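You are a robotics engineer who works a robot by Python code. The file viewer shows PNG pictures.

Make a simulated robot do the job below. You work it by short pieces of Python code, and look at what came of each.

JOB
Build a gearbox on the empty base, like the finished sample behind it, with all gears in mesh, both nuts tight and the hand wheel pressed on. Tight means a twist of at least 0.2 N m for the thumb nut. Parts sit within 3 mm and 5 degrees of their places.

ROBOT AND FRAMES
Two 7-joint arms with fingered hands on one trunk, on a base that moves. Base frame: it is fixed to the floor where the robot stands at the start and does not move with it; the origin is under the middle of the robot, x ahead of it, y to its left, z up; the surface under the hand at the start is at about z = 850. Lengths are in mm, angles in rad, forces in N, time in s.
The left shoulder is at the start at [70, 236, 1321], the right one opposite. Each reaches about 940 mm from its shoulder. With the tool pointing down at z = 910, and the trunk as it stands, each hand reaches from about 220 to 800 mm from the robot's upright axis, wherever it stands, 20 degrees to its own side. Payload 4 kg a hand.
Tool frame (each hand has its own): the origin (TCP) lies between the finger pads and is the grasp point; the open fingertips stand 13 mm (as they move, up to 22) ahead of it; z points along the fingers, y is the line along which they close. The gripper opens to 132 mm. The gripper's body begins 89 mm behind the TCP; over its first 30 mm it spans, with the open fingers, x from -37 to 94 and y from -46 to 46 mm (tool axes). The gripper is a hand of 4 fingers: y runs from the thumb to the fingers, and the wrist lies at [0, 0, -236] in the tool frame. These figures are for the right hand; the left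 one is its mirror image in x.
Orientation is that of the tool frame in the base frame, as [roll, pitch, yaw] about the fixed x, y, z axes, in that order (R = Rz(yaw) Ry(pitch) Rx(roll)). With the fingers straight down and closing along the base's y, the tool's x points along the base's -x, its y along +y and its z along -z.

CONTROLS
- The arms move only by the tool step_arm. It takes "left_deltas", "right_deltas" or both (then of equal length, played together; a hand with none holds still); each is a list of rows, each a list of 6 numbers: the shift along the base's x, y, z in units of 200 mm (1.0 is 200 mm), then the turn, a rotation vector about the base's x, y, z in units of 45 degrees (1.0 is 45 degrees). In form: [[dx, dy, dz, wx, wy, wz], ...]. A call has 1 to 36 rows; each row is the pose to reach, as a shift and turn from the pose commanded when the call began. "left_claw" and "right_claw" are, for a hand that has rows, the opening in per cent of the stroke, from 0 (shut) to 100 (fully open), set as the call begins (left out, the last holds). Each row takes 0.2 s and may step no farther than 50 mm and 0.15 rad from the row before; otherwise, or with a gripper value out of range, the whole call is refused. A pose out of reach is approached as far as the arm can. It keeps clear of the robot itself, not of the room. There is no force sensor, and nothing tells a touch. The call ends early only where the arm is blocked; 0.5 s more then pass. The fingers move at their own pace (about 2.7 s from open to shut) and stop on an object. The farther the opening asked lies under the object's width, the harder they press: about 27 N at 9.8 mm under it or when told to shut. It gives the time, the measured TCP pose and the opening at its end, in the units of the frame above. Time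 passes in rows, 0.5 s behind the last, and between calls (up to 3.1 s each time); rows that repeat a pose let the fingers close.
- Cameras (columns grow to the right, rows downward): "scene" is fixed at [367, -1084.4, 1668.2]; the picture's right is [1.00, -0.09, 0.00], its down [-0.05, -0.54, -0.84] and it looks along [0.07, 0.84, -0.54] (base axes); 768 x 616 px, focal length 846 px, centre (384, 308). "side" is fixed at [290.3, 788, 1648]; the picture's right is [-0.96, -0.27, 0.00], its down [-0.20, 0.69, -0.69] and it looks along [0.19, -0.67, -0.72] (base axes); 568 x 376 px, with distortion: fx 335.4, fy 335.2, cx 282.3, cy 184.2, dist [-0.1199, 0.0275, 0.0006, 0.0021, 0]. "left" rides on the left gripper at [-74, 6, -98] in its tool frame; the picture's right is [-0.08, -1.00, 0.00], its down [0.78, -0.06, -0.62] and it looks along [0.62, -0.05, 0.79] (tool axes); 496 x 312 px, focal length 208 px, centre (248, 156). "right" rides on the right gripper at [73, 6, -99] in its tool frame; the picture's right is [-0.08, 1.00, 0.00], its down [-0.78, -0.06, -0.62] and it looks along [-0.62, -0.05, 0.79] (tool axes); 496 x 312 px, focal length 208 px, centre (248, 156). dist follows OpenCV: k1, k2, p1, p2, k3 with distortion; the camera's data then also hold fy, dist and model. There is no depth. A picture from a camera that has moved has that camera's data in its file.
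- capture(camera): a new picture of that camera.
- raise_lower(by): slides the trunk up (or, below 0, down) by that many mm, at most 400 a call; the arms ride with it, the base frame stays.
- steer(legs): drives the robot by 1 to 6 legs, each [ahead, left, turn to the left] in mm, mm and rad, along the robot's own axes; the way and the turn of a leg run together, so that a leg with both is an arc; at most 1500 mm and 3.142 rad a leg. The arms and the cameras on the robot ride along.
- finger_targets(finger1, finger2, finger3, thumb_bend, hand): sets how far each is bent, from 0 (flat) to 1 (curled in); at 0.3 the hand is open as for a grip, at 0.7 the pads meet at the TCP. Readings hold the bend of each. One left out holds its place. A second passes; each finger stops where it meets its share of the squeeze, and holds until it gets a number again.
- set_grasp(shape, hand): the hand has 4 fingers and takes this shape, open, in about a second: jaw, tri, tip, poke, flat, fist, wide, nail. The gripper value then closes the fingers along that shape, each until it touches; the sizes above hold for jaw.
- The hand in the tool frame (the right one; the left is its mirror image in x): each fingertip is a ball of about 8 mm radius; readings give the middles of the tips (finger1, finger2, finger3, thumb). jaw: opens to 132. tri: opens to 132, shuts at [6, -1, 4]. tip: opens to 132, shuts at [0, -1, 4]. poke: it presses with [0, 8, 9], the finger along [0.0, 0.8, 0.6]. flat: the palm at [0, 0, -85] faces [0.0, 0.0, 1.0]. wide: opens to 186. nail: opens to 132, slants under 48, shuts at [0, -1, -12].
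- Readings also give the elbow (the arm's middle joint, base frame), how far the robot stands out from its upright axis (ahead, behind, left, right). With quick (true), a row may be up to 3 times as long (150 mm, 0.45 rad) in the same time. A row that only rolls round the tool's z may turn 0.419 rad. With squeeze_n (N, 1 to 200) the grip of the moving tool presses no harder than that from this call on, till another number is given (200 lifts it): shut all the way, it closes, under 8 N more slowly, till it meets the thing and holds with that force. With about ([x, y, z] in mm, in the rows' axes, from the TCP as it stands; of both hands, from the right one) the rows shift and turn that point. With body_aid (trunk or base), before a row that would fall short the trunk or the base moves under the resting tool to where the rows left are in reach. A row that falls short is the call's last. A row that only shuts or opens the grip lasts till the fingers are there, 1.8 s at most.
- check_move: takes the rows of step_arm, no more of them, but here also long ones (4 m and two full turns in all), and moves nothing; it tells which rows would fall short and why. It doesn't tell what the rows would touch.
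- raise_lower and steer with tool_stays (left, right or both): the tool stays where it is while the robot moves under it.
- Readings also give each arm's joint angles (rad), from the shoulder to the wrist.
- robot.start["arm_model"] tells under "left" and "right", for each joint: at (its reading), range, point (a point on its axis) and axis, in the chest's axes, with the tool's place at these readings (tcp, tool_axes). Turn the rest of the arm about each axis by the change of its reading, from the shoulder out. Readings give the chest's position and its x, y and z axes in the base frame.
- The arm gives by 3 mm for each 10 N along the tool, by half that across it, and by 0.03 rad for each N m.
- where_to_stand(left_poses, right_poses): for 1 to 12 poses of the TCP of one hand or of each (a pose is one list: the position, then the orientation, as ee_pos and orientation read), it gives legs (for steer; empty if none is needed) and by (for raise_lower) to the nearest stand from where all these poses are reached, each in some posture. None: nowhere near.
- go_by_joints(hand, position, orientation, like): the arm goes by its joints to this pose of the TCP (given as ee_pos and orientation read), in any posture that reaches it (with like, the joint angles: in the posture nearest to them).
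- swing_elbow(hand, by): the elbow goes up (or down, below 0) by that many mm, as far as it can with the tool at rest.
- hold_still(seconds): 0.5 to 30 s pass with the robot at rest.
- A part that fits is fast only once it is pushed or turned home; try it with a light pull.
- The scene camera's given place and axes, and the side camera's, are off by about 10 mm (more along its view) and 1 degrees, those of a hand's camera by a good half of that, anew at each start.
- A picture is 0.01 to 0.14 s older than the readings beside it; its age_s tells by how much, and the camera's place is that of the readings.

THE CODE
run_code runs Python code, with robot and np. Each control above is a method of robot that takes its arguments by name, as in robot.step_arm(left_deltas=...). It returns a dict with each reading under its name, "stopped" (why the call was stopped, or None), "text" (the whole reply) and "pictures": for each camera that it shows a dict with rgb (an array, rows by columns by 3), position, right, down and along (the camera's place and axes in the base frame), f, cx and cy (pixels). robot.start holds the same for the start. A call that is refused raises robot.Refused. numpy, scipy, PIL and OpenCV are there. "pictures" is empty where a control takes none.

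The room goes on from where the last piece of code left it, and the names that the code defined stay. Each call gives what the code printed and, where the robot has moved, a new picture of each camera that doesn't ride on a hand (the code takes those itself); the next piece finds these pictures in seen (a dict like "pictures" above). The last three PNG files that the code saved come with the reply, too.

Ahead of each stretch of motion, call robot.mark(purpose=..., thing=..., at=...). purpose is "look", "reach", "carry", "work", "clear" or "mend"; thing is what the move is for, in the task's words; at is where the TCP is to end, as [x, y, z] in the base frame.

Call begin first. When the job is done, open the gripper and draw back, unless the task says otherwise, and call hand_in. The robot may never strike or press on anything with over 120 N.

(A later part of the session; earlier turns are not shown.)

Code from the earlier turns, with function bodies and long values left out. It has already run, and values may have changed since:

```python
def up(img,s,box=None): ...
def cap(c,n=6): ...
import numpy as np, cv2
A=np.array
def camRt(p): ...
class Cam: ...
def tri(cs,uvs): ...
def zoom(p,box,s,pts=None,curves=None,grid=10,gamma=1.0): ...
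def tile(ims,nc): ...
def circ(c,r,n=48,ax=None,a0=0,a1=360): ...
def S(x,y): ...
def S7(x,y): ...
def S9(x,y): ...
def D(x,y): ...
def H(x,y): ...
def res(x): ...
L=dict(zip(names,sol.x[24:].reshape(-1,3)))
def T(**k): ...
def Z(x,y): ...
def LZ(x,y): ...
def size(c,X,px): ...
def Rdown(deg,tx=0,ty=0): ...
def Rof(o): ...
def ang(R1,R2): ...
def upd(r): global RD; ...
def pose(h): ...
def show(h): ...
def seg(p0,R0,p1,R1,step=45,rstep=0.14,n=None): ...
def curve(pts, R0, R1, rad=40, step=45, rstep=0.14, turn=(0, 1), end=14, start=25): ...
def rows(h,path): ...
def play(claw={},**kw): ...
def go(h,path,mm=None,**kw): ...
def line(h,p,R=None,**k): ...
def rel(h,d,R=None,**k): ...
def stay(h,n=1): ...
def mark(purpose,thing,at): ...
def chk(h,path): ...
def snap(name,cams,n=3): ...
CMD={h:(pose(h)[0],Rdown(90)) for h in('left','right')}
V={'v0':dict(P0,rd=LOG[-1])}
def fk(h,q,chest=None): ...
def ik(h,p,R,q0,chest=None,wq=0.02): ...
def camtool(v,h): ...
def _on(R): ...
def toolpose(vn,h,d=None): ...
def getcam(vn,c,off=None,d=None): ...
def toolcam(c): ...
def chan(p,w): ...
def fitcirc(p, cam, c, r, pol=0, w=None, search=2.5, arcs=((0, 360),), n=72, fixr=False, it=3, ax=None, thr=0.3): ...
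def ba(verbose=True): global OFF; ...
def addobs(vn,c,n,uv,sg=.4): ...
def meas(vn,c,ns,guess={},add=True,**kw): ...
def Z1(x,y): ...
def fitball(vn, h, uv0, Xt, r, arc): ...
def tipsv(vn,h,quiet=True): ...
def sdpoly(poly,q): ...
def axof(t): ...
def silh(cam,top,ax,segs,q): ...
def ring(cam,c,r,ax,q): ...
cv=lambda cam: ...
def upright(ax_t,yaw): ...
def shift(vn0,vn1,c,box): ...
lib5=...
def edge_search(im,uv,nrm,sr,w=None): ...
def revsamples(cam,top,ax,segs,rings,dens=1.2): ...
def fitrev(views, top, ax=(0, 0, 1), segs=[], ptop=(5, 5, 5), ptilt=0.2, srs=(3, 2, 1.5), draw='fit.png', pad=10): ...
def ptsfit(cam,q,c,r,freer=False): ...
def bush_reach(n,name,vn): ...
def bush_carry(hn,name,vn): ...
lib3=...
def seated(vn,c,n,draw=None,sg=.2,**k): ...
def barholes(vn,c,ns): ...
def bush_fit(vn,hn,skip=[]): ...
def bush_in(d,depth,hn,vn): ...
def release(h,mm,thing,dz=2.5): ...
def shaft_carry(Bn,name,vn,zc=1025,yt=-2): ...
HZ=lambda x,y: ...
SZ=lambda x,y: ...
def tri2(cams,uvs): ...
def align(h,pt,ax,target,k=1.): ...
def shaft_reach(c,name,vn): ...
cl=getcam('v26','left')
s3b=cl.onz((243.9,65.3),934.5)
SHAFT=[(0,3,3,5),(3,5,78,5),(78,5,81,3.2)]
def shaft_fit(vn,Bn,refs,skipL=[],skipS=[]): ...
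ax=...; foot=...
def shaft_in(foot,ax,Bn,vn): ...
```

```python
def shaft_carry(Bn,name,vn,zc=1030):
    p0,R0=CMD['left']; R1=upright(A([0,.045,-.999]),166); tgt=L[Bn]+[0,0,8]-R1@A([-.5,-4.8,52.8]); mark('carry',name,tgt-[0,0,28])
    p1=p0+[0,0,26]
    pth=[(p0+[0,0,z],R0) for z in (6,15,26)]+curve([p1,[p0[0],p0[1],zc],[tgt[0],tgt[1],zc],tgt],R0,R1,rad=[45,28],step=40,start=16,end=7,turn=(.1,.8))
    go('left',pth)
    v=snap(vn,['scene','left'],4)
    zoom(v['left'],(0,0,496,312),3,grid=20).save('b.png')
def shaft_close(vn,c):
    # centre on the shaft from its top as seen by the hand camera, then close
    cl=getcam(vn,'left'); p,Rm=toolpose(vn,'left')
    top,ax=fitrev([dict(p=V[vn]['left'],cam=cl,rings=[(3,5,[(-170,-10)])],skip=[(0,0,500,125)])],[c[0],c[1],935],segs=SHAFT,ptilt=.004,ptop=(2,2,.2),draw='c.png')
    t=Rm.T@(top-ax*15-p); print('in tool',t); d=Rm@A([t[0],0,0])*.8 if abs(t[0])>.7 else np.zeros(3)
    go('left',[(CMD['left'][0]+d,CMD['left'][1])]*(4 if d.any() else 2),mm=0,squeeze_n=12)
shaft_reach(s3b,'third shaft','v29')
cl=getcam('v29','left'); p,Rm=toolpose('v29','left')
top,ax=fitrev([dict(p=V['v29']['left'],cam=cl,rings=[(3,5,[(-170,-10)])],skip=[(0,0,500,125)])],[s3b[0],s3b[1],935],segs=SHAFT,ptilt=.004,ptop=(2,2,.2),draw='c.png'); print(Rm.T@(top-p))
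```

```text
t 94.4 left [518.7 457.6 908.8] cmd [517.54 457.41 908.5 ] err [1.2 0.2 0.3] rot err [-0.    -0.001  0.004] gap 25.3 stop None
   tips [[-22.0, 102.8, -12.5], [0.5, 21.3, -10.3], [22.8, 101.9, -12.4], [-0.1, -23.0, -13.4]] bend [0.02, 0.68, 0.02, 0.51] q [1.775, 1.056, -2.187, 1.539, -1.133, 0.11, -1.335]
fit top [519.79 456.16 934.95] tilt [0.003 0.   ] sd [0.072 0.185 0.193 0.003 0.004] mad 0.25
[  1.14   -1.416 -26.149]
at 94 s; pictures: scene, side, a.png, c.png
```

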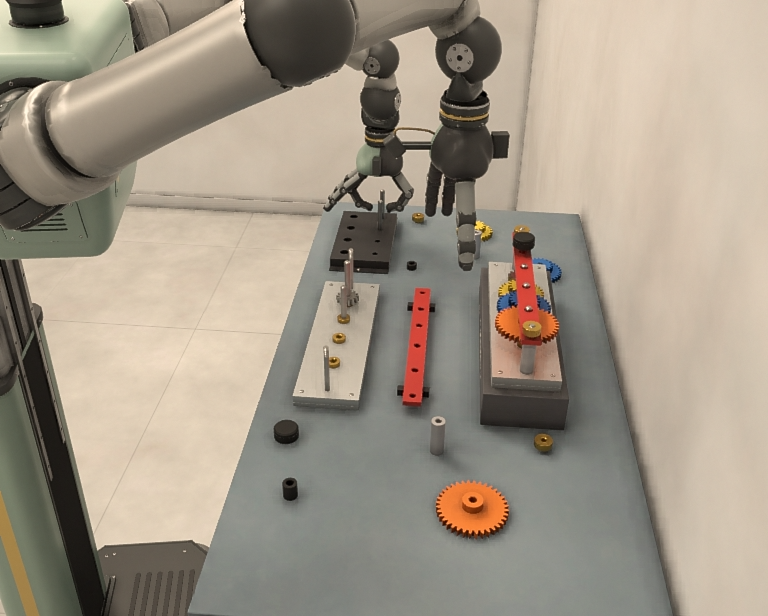

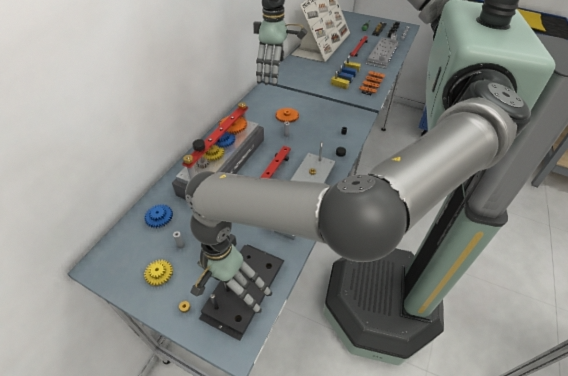

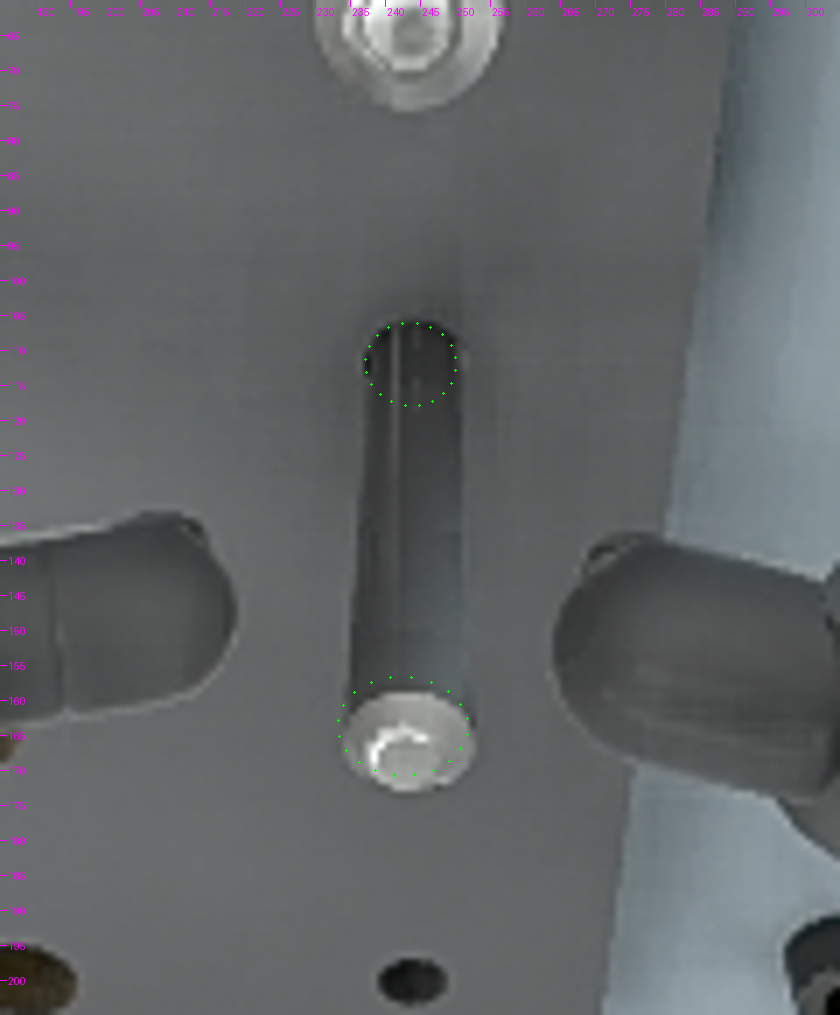

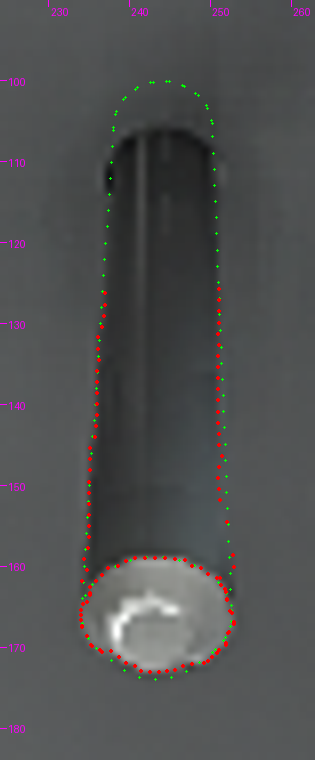

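```python
s4b=cl.onz((243.3,64.2),936); print(s4b)
go('left',stay('left',2),mm=0,squeeze_n=12)
if 2<RD['left_finger_gap']<9:
    shaft_carry('B3','third shaft','v30')
    foot,ax=shaft_fit('v30','B3',[('B3',dict(skip=[(239,97,255,130)],draw='c.png'))],skipS=[(340.5,250,360,326),(300,293,400,305)])
```

```text
[529.419 508.102 936.   ]
t 96.3 left [518.3 457.6 908.8] cmd [517.54 457.41 908.5 ] err [0.8 0.2 0.3] rot err [0.    0.001 0.004] gap 5.2 stop None
   tips [[-23.5, 90.2, -3.0], [-0.6, 9.0, -11.4], [23.4, 89.5, -1.2], [-0.6, -13.8, -13.3]] bend [0.14, 0.74, 0.14, 0.9] q [1.775, 1.056, -2.187, 1.539, -1.134, 0.112, -1.335]
t 101.2 left [412.4  64.5 938.8] cmd [413.29  64.2  939.01] err [-0.9  0.3 -0.2] rot err [-0.002  0.002  0.001] gap 4.4 stop None
   tips [[-23.1, 77.3, 4.2], [-0.1, 7.8, -11.5], [22.8, 77.5, 3.8], [-0.6, -13.8, -13.3]] bend [0.26, 0.75, 0.26, 0.9] q [1.784, 0.314, -2.04, 2.009, -1.131, 0.059, -0.162]
fit top [414.46  64.4  878.05] tilt [0. 0.] sd [0.084 0.085 0.01  0.    0.   ] mad 0.26
scene [ 6.46 -1.61 -6.02] [-0.001  0.012 -0.003] sd [2.7 1.7 2.4]
side [-1.73 -2.41  9.6 ] [-0.007  0.009  0.006] sd [2.7 2.9 1.8]
left [ 4.1   6.91 -6.53] [-0.006  0.     0.009] sd [0.4 0.4 0.6]
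right [2.71 5.97 7.57] [-0.002  0.007  0.001] sd [0.6 0.6 0.6]
('v30', 'left') rms 0.19 bad [] d [ 0.87 -0.14  0.01] [-0.1 -0.3 -0. ]
Traceback (most recent call last):
  File "code54", line 6, in <module>
    foot,ax=shaft_fit('v30','B3',[('B3',dict(skip=[(239,97,255,130)],draw='c.png'))],skipS=[(340.5,250,360,326),(300,293,400,305)])
            ~~~~~~~~~^^^^^^^^^^^^^^^^^^^^^^^^^^^^^^^^^^^^^^^^^^^^^^^^^^^^^^^^^^^^^^^^^^^^^^^^^^^^^^^^^^^^^^^^^^^^^^^^^^^^^^^^^^^^^^
  File "code51", line 7, in shaft_fit
    top,ax=fitrev([dict(p=v['left'],cam=cl,rings=[(3,5,[(-170,-10)])],skip=[(200,133,290,165)]+skipL),dict(p=v['scene'],cam=cs,k=.5,skip=skipS)],p+Rm@A([0,-1.5,-26]),ax=Rm@A([0,.035,-1]),segs=SHAFT,ptilt=.05,ptop=(2,2,2))
           ~~~~~~^^^^^^^^^^^^^^^^^^^^^^^^^^^^^^^^^^^^^^^^^^^^^^^^^^^^^^^^^^^^^^^^^^^^^^^^^^^^^^^^^^^^^^^^^^^^^^^^^^^^^^^^^^^^^^^^^^^^^^^^^^^^^^^^^^^^^^^^^^^^^^^^^^^^^^^^^^^^^^^^^^^^^^^^^^^^^^^^^^^^^^^^^^^^^^^^^^^^^^^^^^^^
IndexError: index 67 is out of bounds for axis 0 with size 67
at 101 s; pictures: scene, side, b.png, c.png
```

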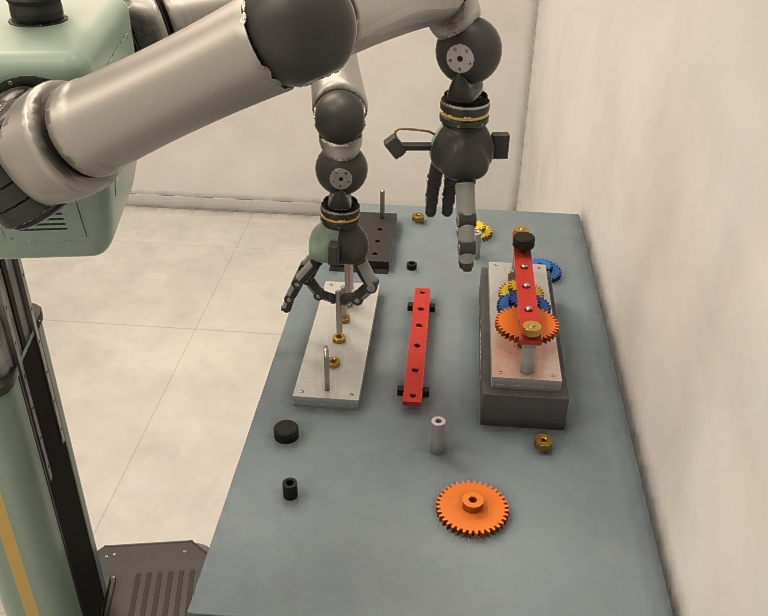

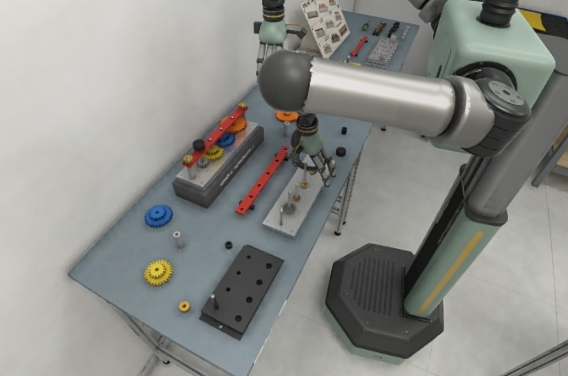

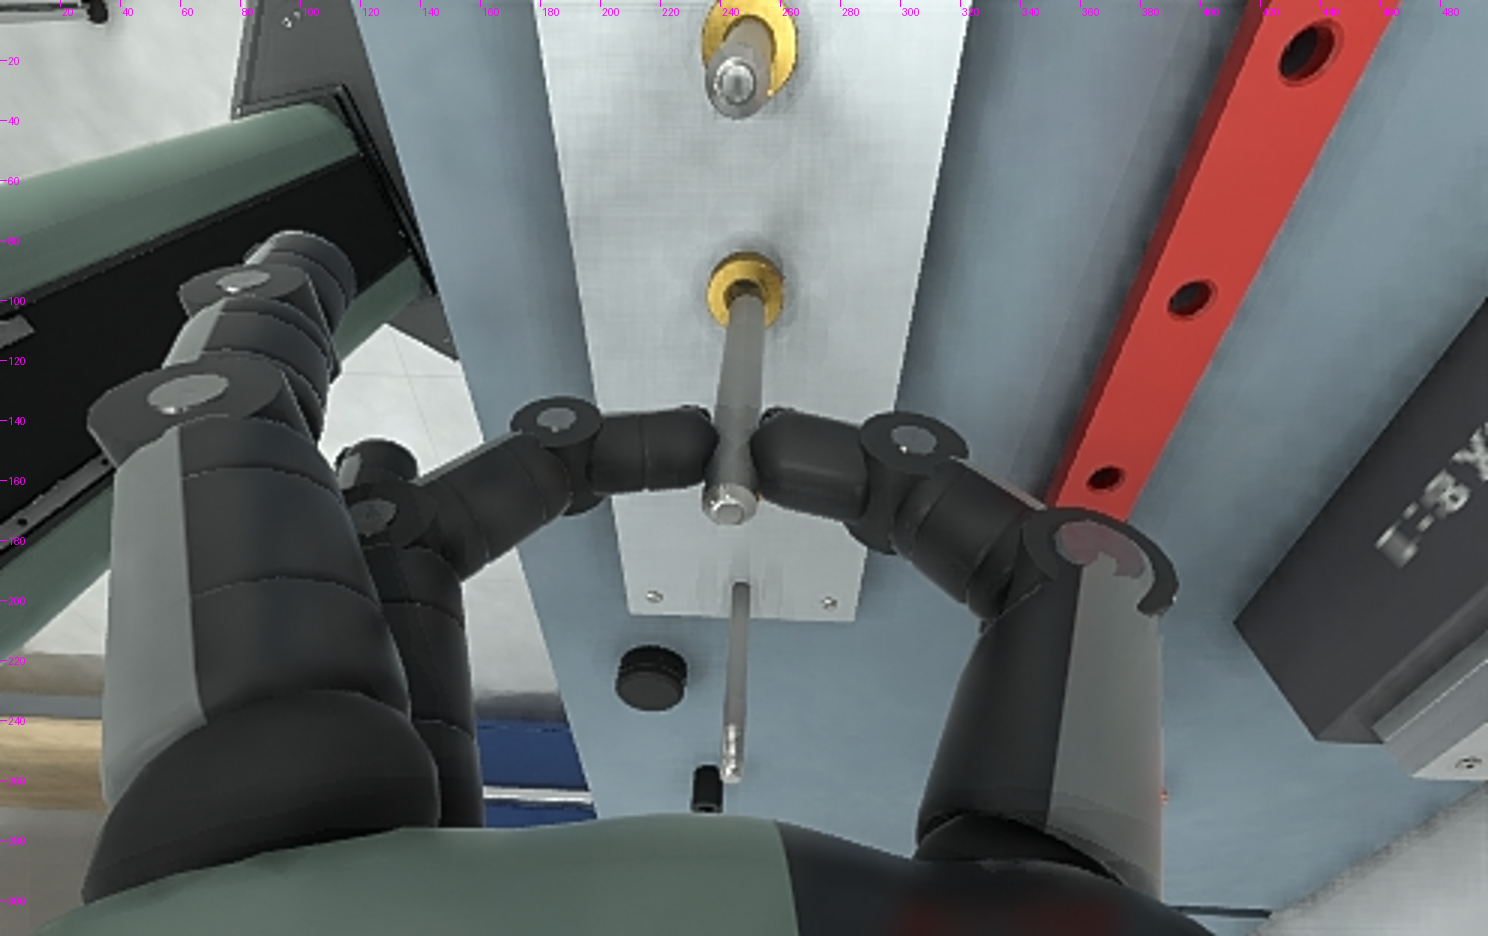

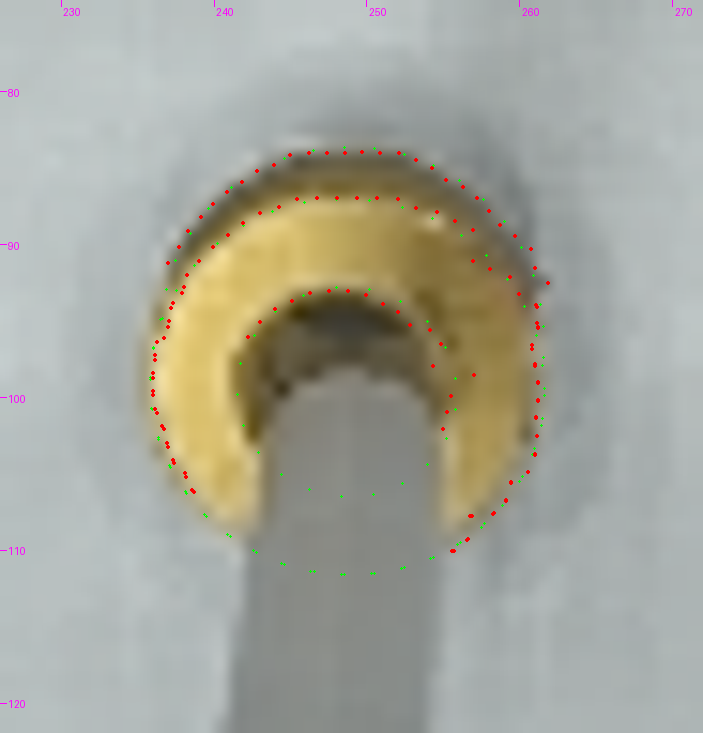

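```python
lib5=lib5.replace("t=np.arange(0,cs_[-1],","t=np.arange(0,cs_[-1]-1e-4,"); open('lib5.py','w').write(lib5); exec(lib5)
lib3=lib3.replace("A([.3,.3,.3,.001,.001,.001])","A([.6,.6,.6,.0012,.0012,.0012])"); open('lib3.py','w').write(lib3); exec(lib3)
addobs('v30','left','cNR',H(629,614),.4); addobs('v30','left','cFR',H(854,621),.4); addobs('v30','left','studR',H(731,777),.6)
foot,ax=shaft_fit('v30','B3',[],skipS=[(340.5,250,360,326),(300,293,400,305)])
if np.abs((foot-L['B3'])[:2]).max()<2.5 and abs(foot[2]-L['B3'][2]-8)<2: shaft_in(foot,ax,'B3','v31')
```

```text
scene [ 6.29 -1.46 -5.67] [-0.     0.012 -0.004] sd [2.9 1.8 2.7]
side [-1.43 -2.62  9.67] [-0.007  0.009  0.006] sd [2.7 2.9 1.9]
left [ 4.22  7.09 -6.57] [-0.005  0.     0.009] sd [0.4 0.4 0.6]
right [2.73 5.91 7.63] [-0.002  0.007  0.001] sd [0.6 0.6 0.6]
('v30', 'left') rms 0.25 bad [] d [ 1.17 -0.16  0.16] [-0.2 -0.3  0.3]
fit top [415.81  62.64 966.99] tilt [-0.01  -0.026] sd [0.109 0.308 0.29  0.002 0.004] mad 0.2
foot-B [0.868 0.796 8.001] top in tool [  1.163  -1.286 -28.116] axis [ 0.03   0.049 -0.998]
t 103.0 left [413.2  64.4 911.6] cmd [412.95  64.81 909.24] err [ 0.3 -0.4  2.4] rot err [0.002 0.002 0.   ] gap 5.0 stop None
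   tips [[-23.1, 77.3, 4.2], [-0.1, 7.8, -11.5], [22.8, 77.5, 3.8], [-0.6, -13.8, -13.3]] bend [0.26, 0.75, 0.26, 0.9] q [1.721, 0.323, -2.068, 1.972, -1.086, 0.012, -0.211]
at 103 s; pictures: scene, side, fit.png, a.png
```

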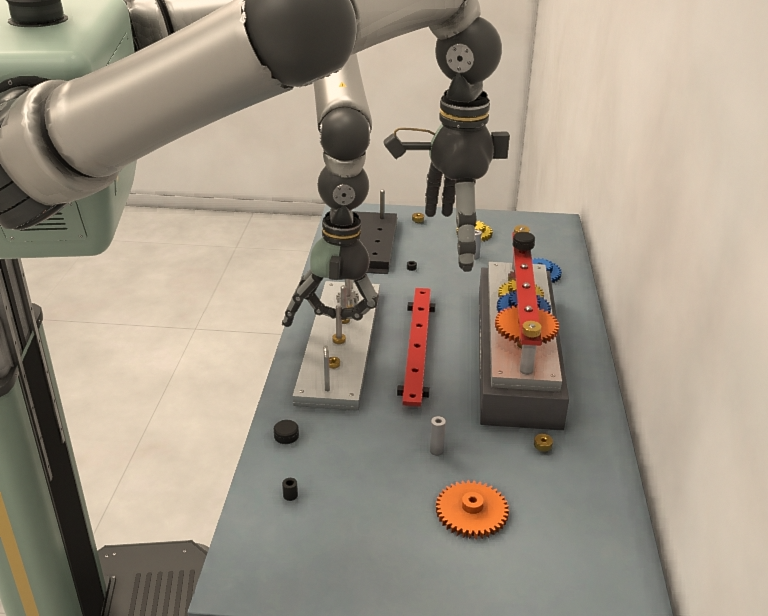

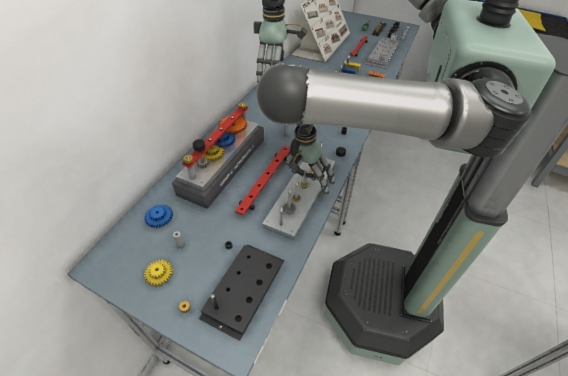

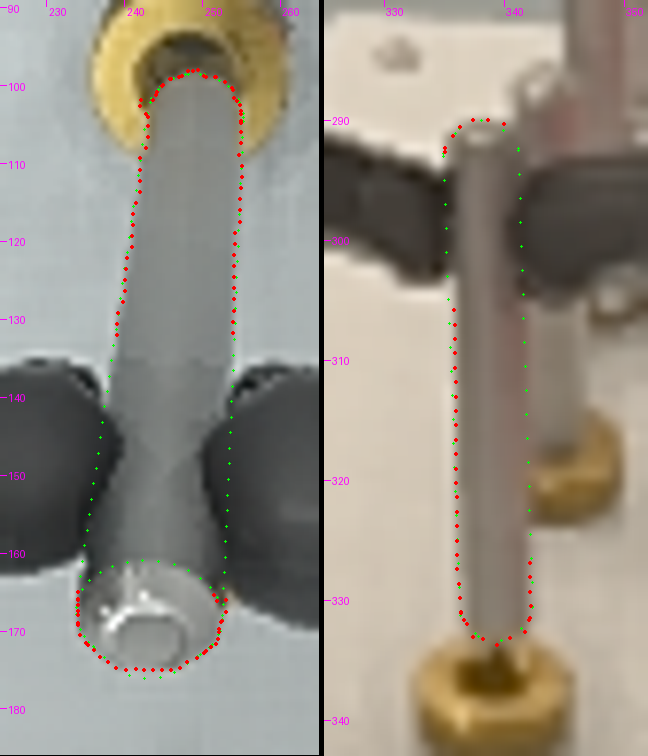

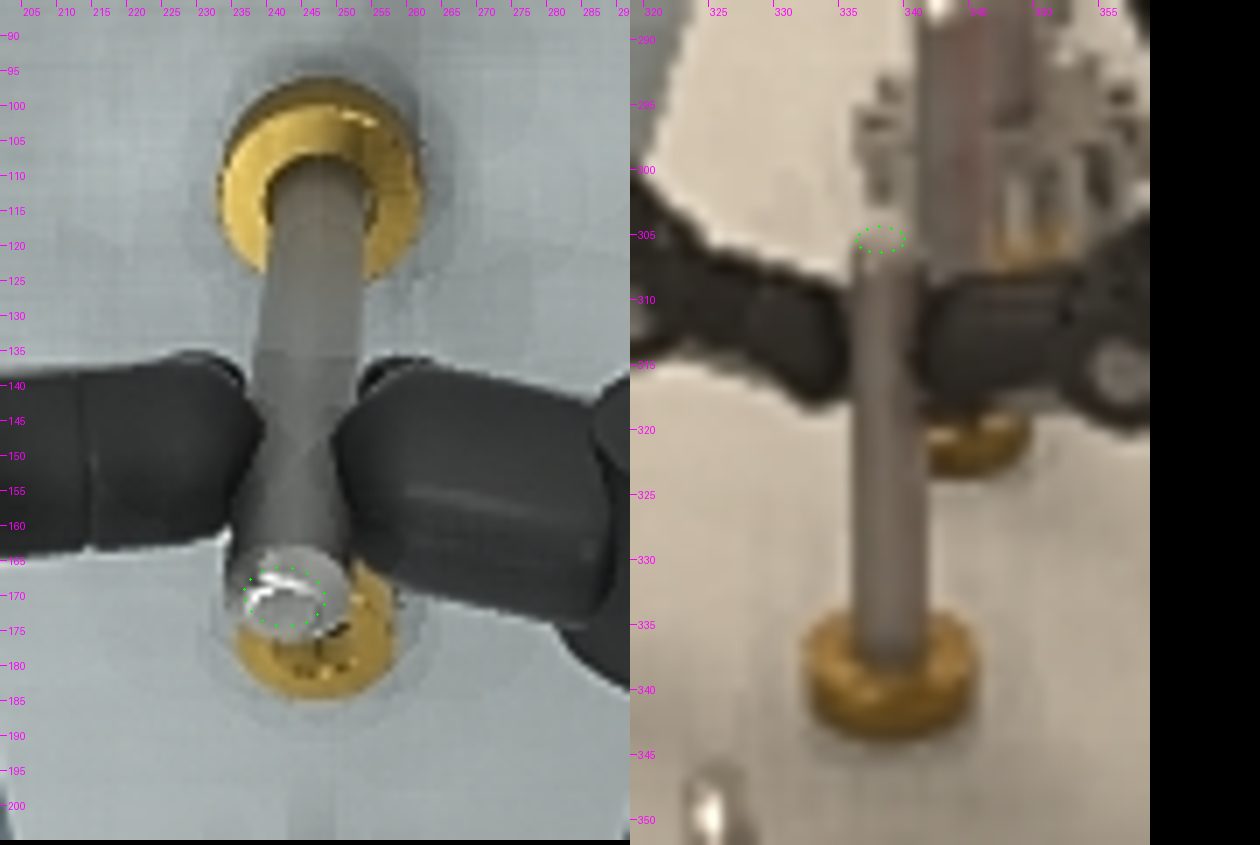

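```python
shaft_reach(s4b,'fourth shaft','v32')
cl=getcam('v32','left'); p,Rm=toolpose('v32','left')
top,ax=fitrev([dict(p=V['v32']['left'],cam=cl,rings=[(3,5,[(-170,-10)])],skip=[(0,0,500,125)])],[s4b[0],s4b[1],936.2],segs=SHAFT,ptilt=.004,ptop=(2,2,.2),draw='c.png'); t=Rm.T@(top-p); print(t)
if abs(t[0])<2.5 and abs(t[1]+1.5)<2.5:
    d=Rm@A([t[0],0,0])*.8 if abs(t[0])>1 else np.zeros(3)
    go('left',[(CMD['left'][0]+d,CMD['left'][1])]*(4 if d.any() else 2),mm=0,squeeze_n=12)
    if 2<RD['left_finger_gap']<9:
        shaft_carry('B4','fourth shaft','v33')
        foot,ax=shaft_fit('v33','B4',[('B4',dict(skip=[(239,97,255,130)],draw='c.png'))],skipS=[(335.5,250,360,346),(300,313,400,328),(300,344,329.5,400)])
```

```text
t 108.4 left [528.9 508.2 908.8] cmd [527.48 508.59 908.5 ] err [ 1.4 -0.4  0.3] rot err [-0.001  0.001  0.005] gap 26.9 stop None
   tips [[-22.9, 100.7, -9.7], [0.9, 21.1, -10.6], [23.4, 102.9, -11.2], [0.3, -23.3, -13.1]] bend [0.02, 0.67, 0.02, 0.5] q [1.74, 1.059, -2.173, 1.365, -1.138, 0.171, -1.494]
fit top [529.42 507.87 936.12] tilt [ 0. -0.] sd [0.068 0.185 0.191 0.003 0.004] mad 0.19
[  0.226  -0.564 -27.324]
t 110.5 left [528.5 508.4 908.7] cmd [527.48 508.59 908.5 ] err [ 1.  -0.2  0.2] rot err [-0.     0.003  0.005] gap 5.3 stop None
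   tips [[-22.9, 86.3, -0.5], [-0.7, 9.2, -10.1], [23.6, 88.6, -1.9], [-0.3, -14.1, -12.9]] bend [0.17, 0.74, 0.15, 0.9] q [1.738, 1.059, -2.175, 1.363, -1.138, 0.171, -1.494]
t 116.0 left [401.5  -1.4 939.5] cmd [400.81  -2.29 938.88] err [0.7 0.9 0.6] rot err [ 0.002  0.    -0.004] gap 4.5 stop None
   tips [[-22.8, 80.6, 3.4], [1.1, 8.1, -11.3], [23.2, 77.7, 3.4], [-0.3, -14.1, -12.9]] bend [0.24, 0.75, 0.27, 0.9] q [1.778, 0.124, -2.012, 1.92, -1.117, 0.101, -0.054]
fit top [403.44  -2.43 877.91] tilt [0. 0.] sd [0.076 0.086 0.01  0.    0.   ] mad 0.23
scene [ 6.42 -1.45 -5.67] [-0.     0.012 -0.004] sd [2.9 1.8 2.7]
side [-1.4  -2.61  9.67] [-0.007  0.009  0.006] sd [2.7 2.9 1.9]
left [ 4.22  7.09 -6.57] [-0.005  0.     0.008] sd [0.4 0.4 0.6]
right [2.73 5.9  7.63] [-0.003  0.007  0.001] sd [0.6 0.6 0.6]
('v33', 'left') rms 0.01 bad [] d [-0.1   0.03  0.  ] [ 0.  0. -0.]
fit top [403.89  -3.5  965.48] tilt [-0.008 -0.024] sd [0.14  0.394 0.38  0.002 0.004] mad 0.23
foot-B [1.23  0.859 6.598] top in tool [  1.401  -1.748 -26.088] axis [ 0.023  0.048 -0.999]
at 116 s; pictures: scene, side, b.png, c.png, fit.png
```

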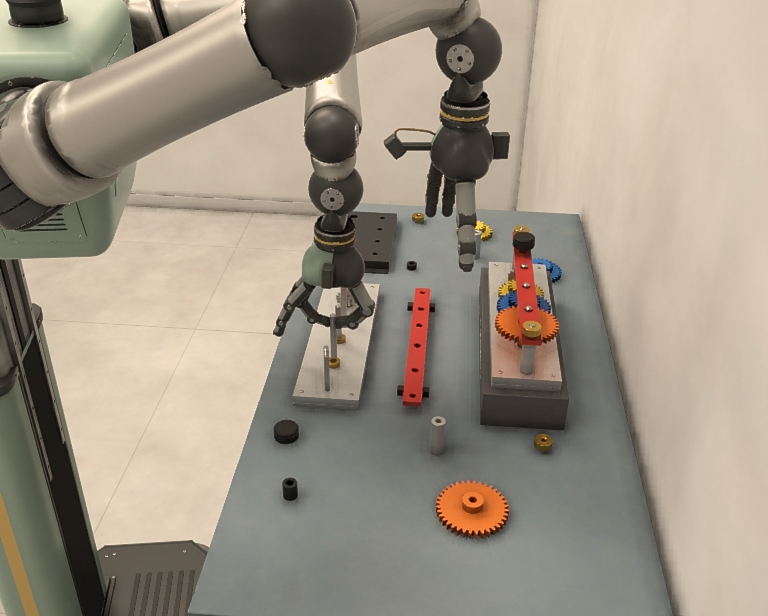

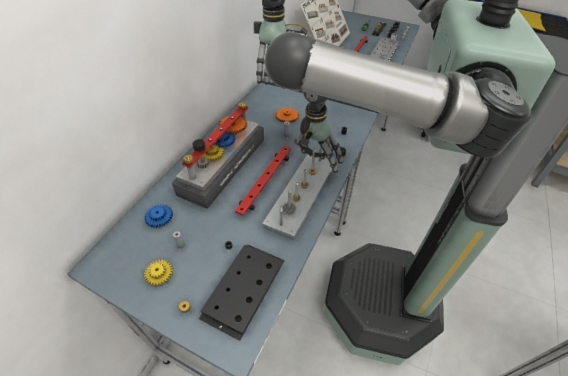

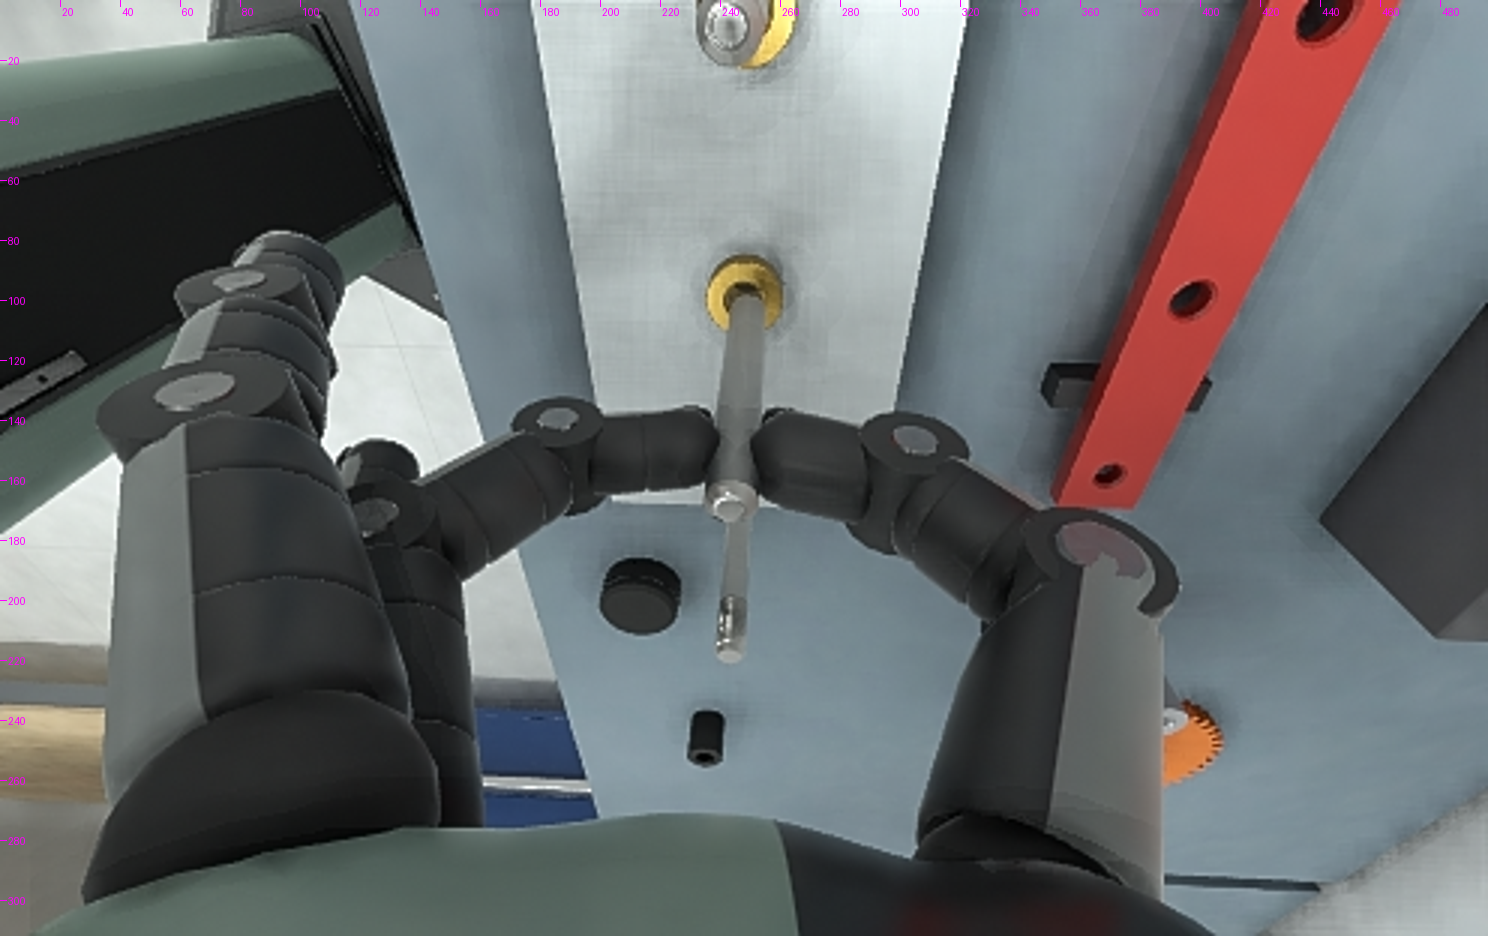

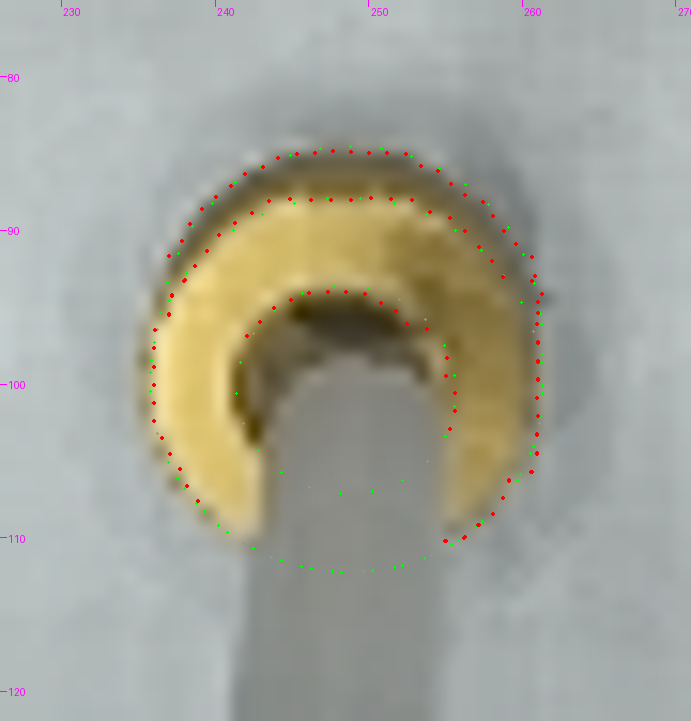

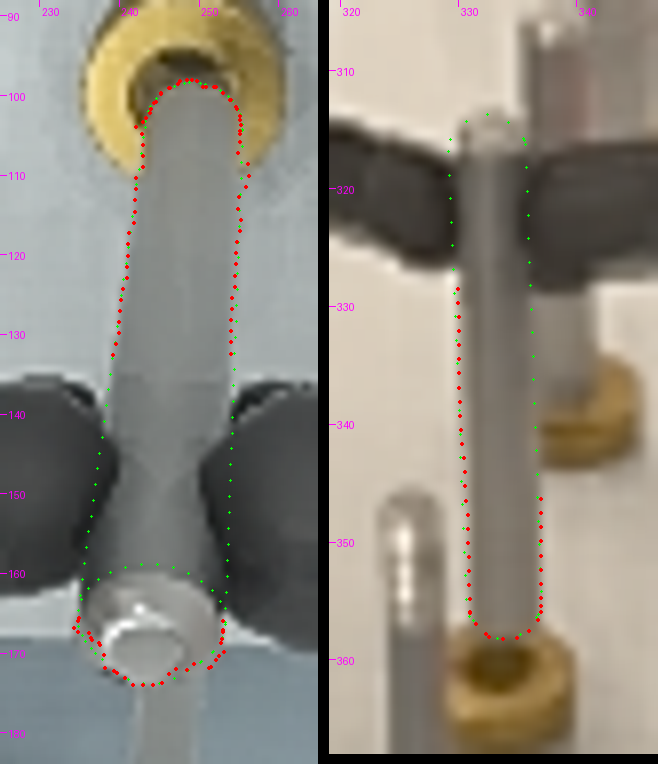

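```python
addobs('v33','left','spL',H(705,757),.4); addobs('v33','left','studR',H(731,655),.6); addobs('v33','left','wheel',H(641,608),.6)
p1,R1=align('left',foot,ax,L['B4'],k=.8)
go('left',[(p1+[0,0,z],R1) for z in (4.5,2,-1,-5,-10,-15,-19,-21.8)])
v=snap('v34',['scene','left'],3); cs=getcam('v34','scene'); u=cs.proj(L['B4']); cl=getcam('v34','left')
tile([zoom(v['left'],(202,85,292,205),7,grid=5,curves=[cl.proj(circ(L['B4']+[0,0,61],3,16))]),zoom(v['scene'],(u[0]-20,u[1]-50,u[0]+20,u[1]+15),13,grid=5,curves=[cs.proj(circ(L['B4']+[0,0,61],3,12))])],2).save('a.png')
zoom(V['v1']['side'],(135,195,195,295),12,grid=5).save('b.png')
cd=getcam('v1','side'); print(cd.onz(D(185,947),872),cd.onz(D(186,661),872),L['blue'],L['spS'],L['postL'],L['nutL'])
```

```text
t 118.0 left [400.2  -1.8 912.9] cmd [399.94  -2.1  910.51] err [0.3 0.3 2.4] rot err [-0.002 -0.001 -0.003] gap 5.0 stop None
   tips [[-22.8, 80.6, 3.4], [1.1, 8.1, -11.3], [23.2, 77.7, 3.4], [-0.3, -14.1, -12.9]] bend [0.24, 0.75, 0.27, 0.9] q [1.721, 0.129, -2.044, 1.897, -1.077, 0.044, -0.086]
[718.523 457.847 872.   ] [813.796 286.755 872.   ] [812.834 287.234 872.477] [569.503 326.742 861.783] [701.548 361.123 905.306] [608.098 525.836 865.406]
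at 118 s; pictures: scene, side, a.png, b.png
```

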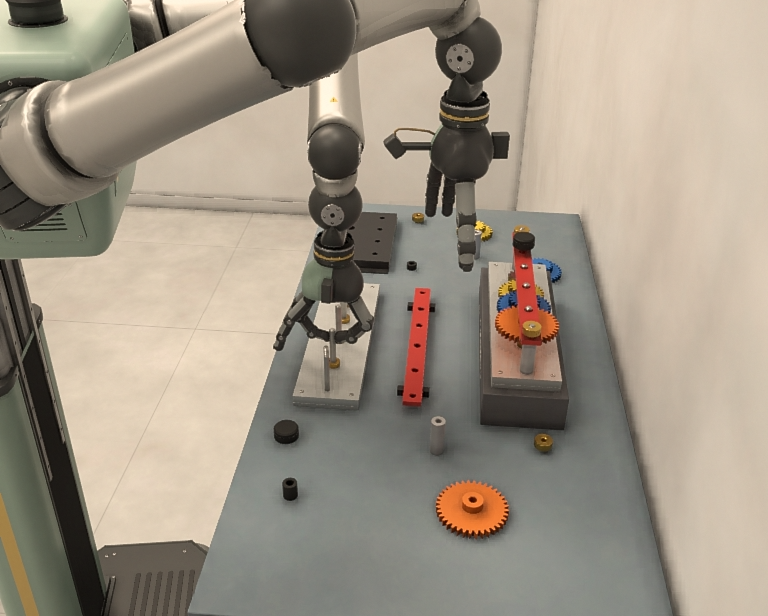

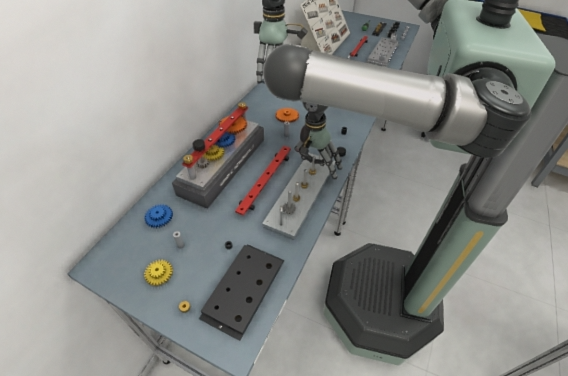

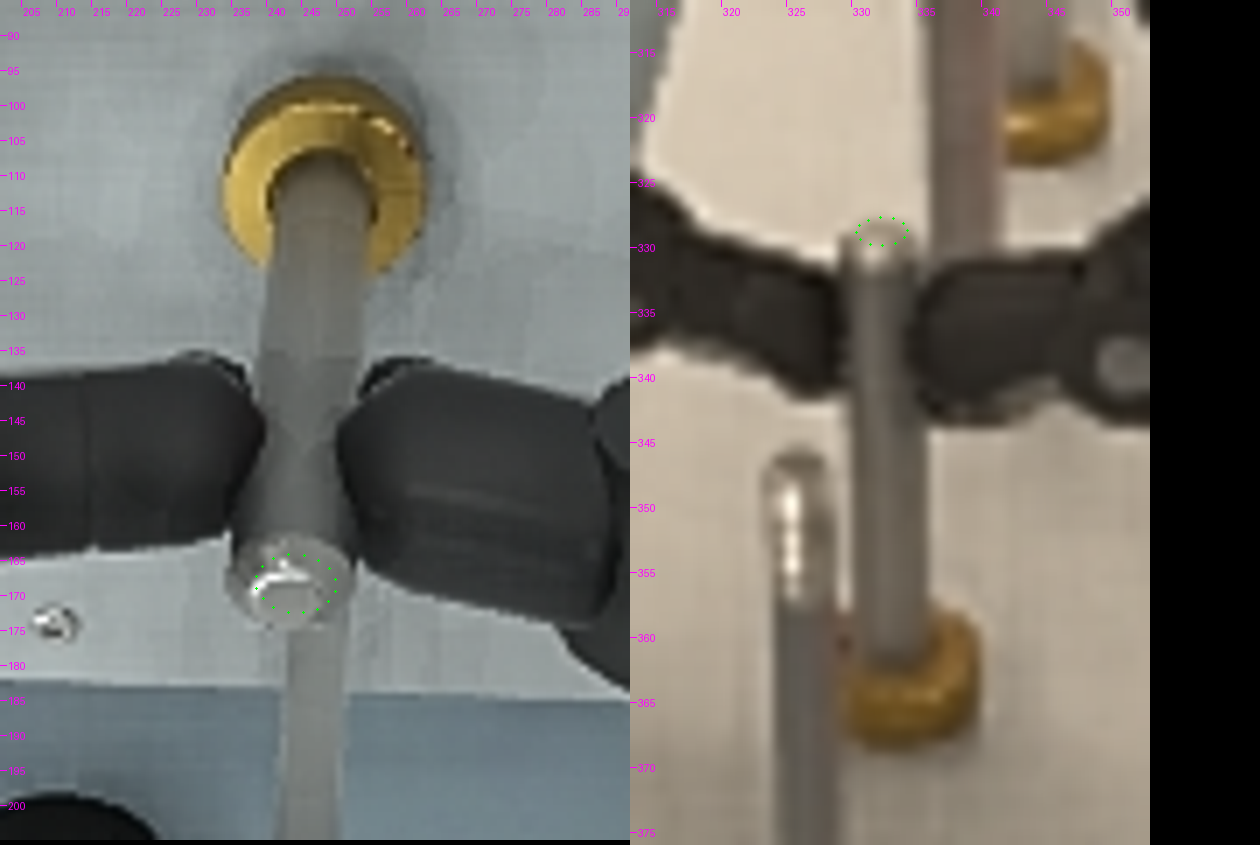

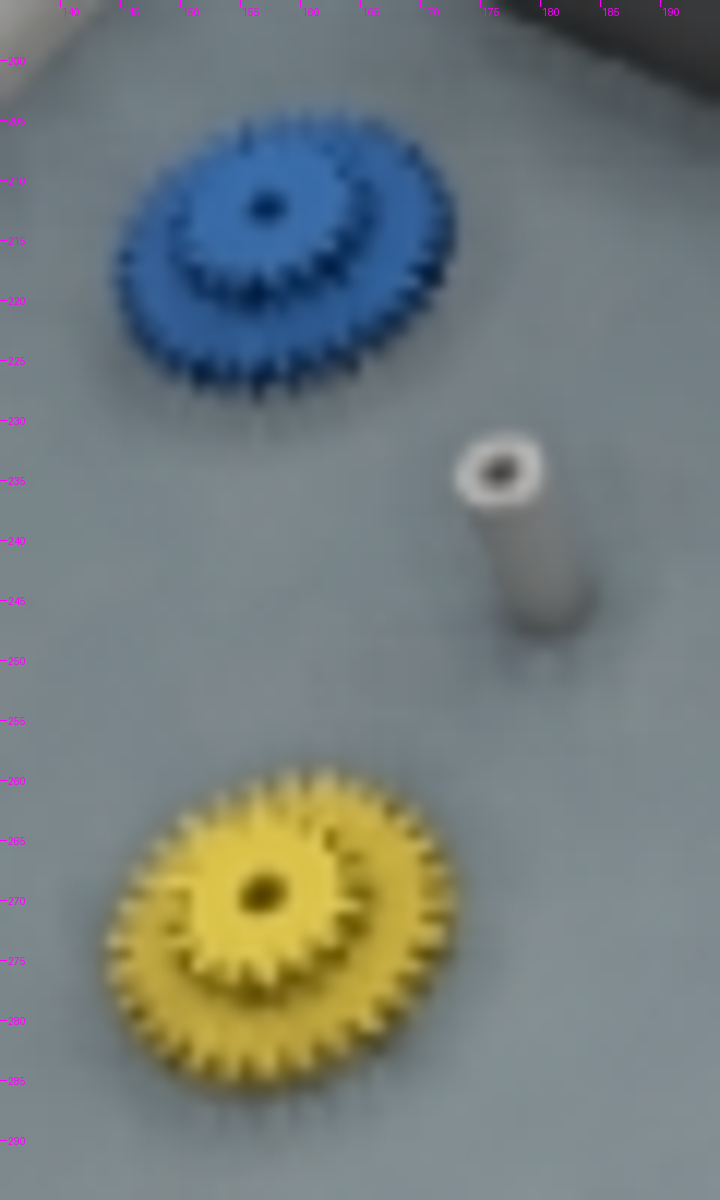

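```python
release('left',31,'shaft',2)
p0,R0=CMD['left']; R1=Rdown(80); g=L['spS']-R1@A([0,-1.5,0]); g[2]=856.5; mark('reach','short spacer',g)
pth=curve([p0,[p0[0],p0[1],995],[g[0],g[1],985],g],R0,R1,rad=[30,55],step=42,turn=(.17,.8),start=10,end=5)
print(len(pth),chk('left',pth)); go('left',pth)
v=snap('v35',['left'],3); cl=getcam('v35','left'); p,Rm=toolpose('v35','left')
top,ax=fitrev([dict(p=v['left'],cam=cl,rings=[(0,5.6)],gamma=.5)],[*L['spS'][:2],862],segs=[(0,10,12,10)],ptilt=1e-3,ptop=(2,2,.2)); print(Rm.T@(top-p))
zoom(v['left'],(0,0,496,312),3,grid=20,gamma=.7).save('a.png')
```

```text
19 every row is in reach
left fingertips at the last pose, as now bent (base frame): [[606.0, 403.0, 854.0], [572.0, 339.0, 868.0], [561.0, 409.0, 853.0], [567.0, 313.0, 869.0]]
t 124.0 left [570.7 327.2 857.6] cmd [569.76 328.22 856.5 ] err [ 0.9 -1.   1.1] rot err [-0.003 -0.002  0.004] gap 30.9 stop None
   tips [[-23.0, 103.3, -12.0], [-0.2, 24.5, -10.7], [22.8, 101.1, -10.7], [0.4, -25.7, -12.8]] bend [0.01, 0.65, 0.02, 0.5] q [1.669, 0.696, -2.251, 1.44, -0.956, 0.148, -2.546]
fit top [569.79 325.37 861.84] tilt [ 0. -0.] sd [0.139 0.055 0.183 0.001 0.001] mad 0.29
[ 0.577 -1.967 -4.238]
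at 124 s; pictures: scene, side, fit.png, a.png
```

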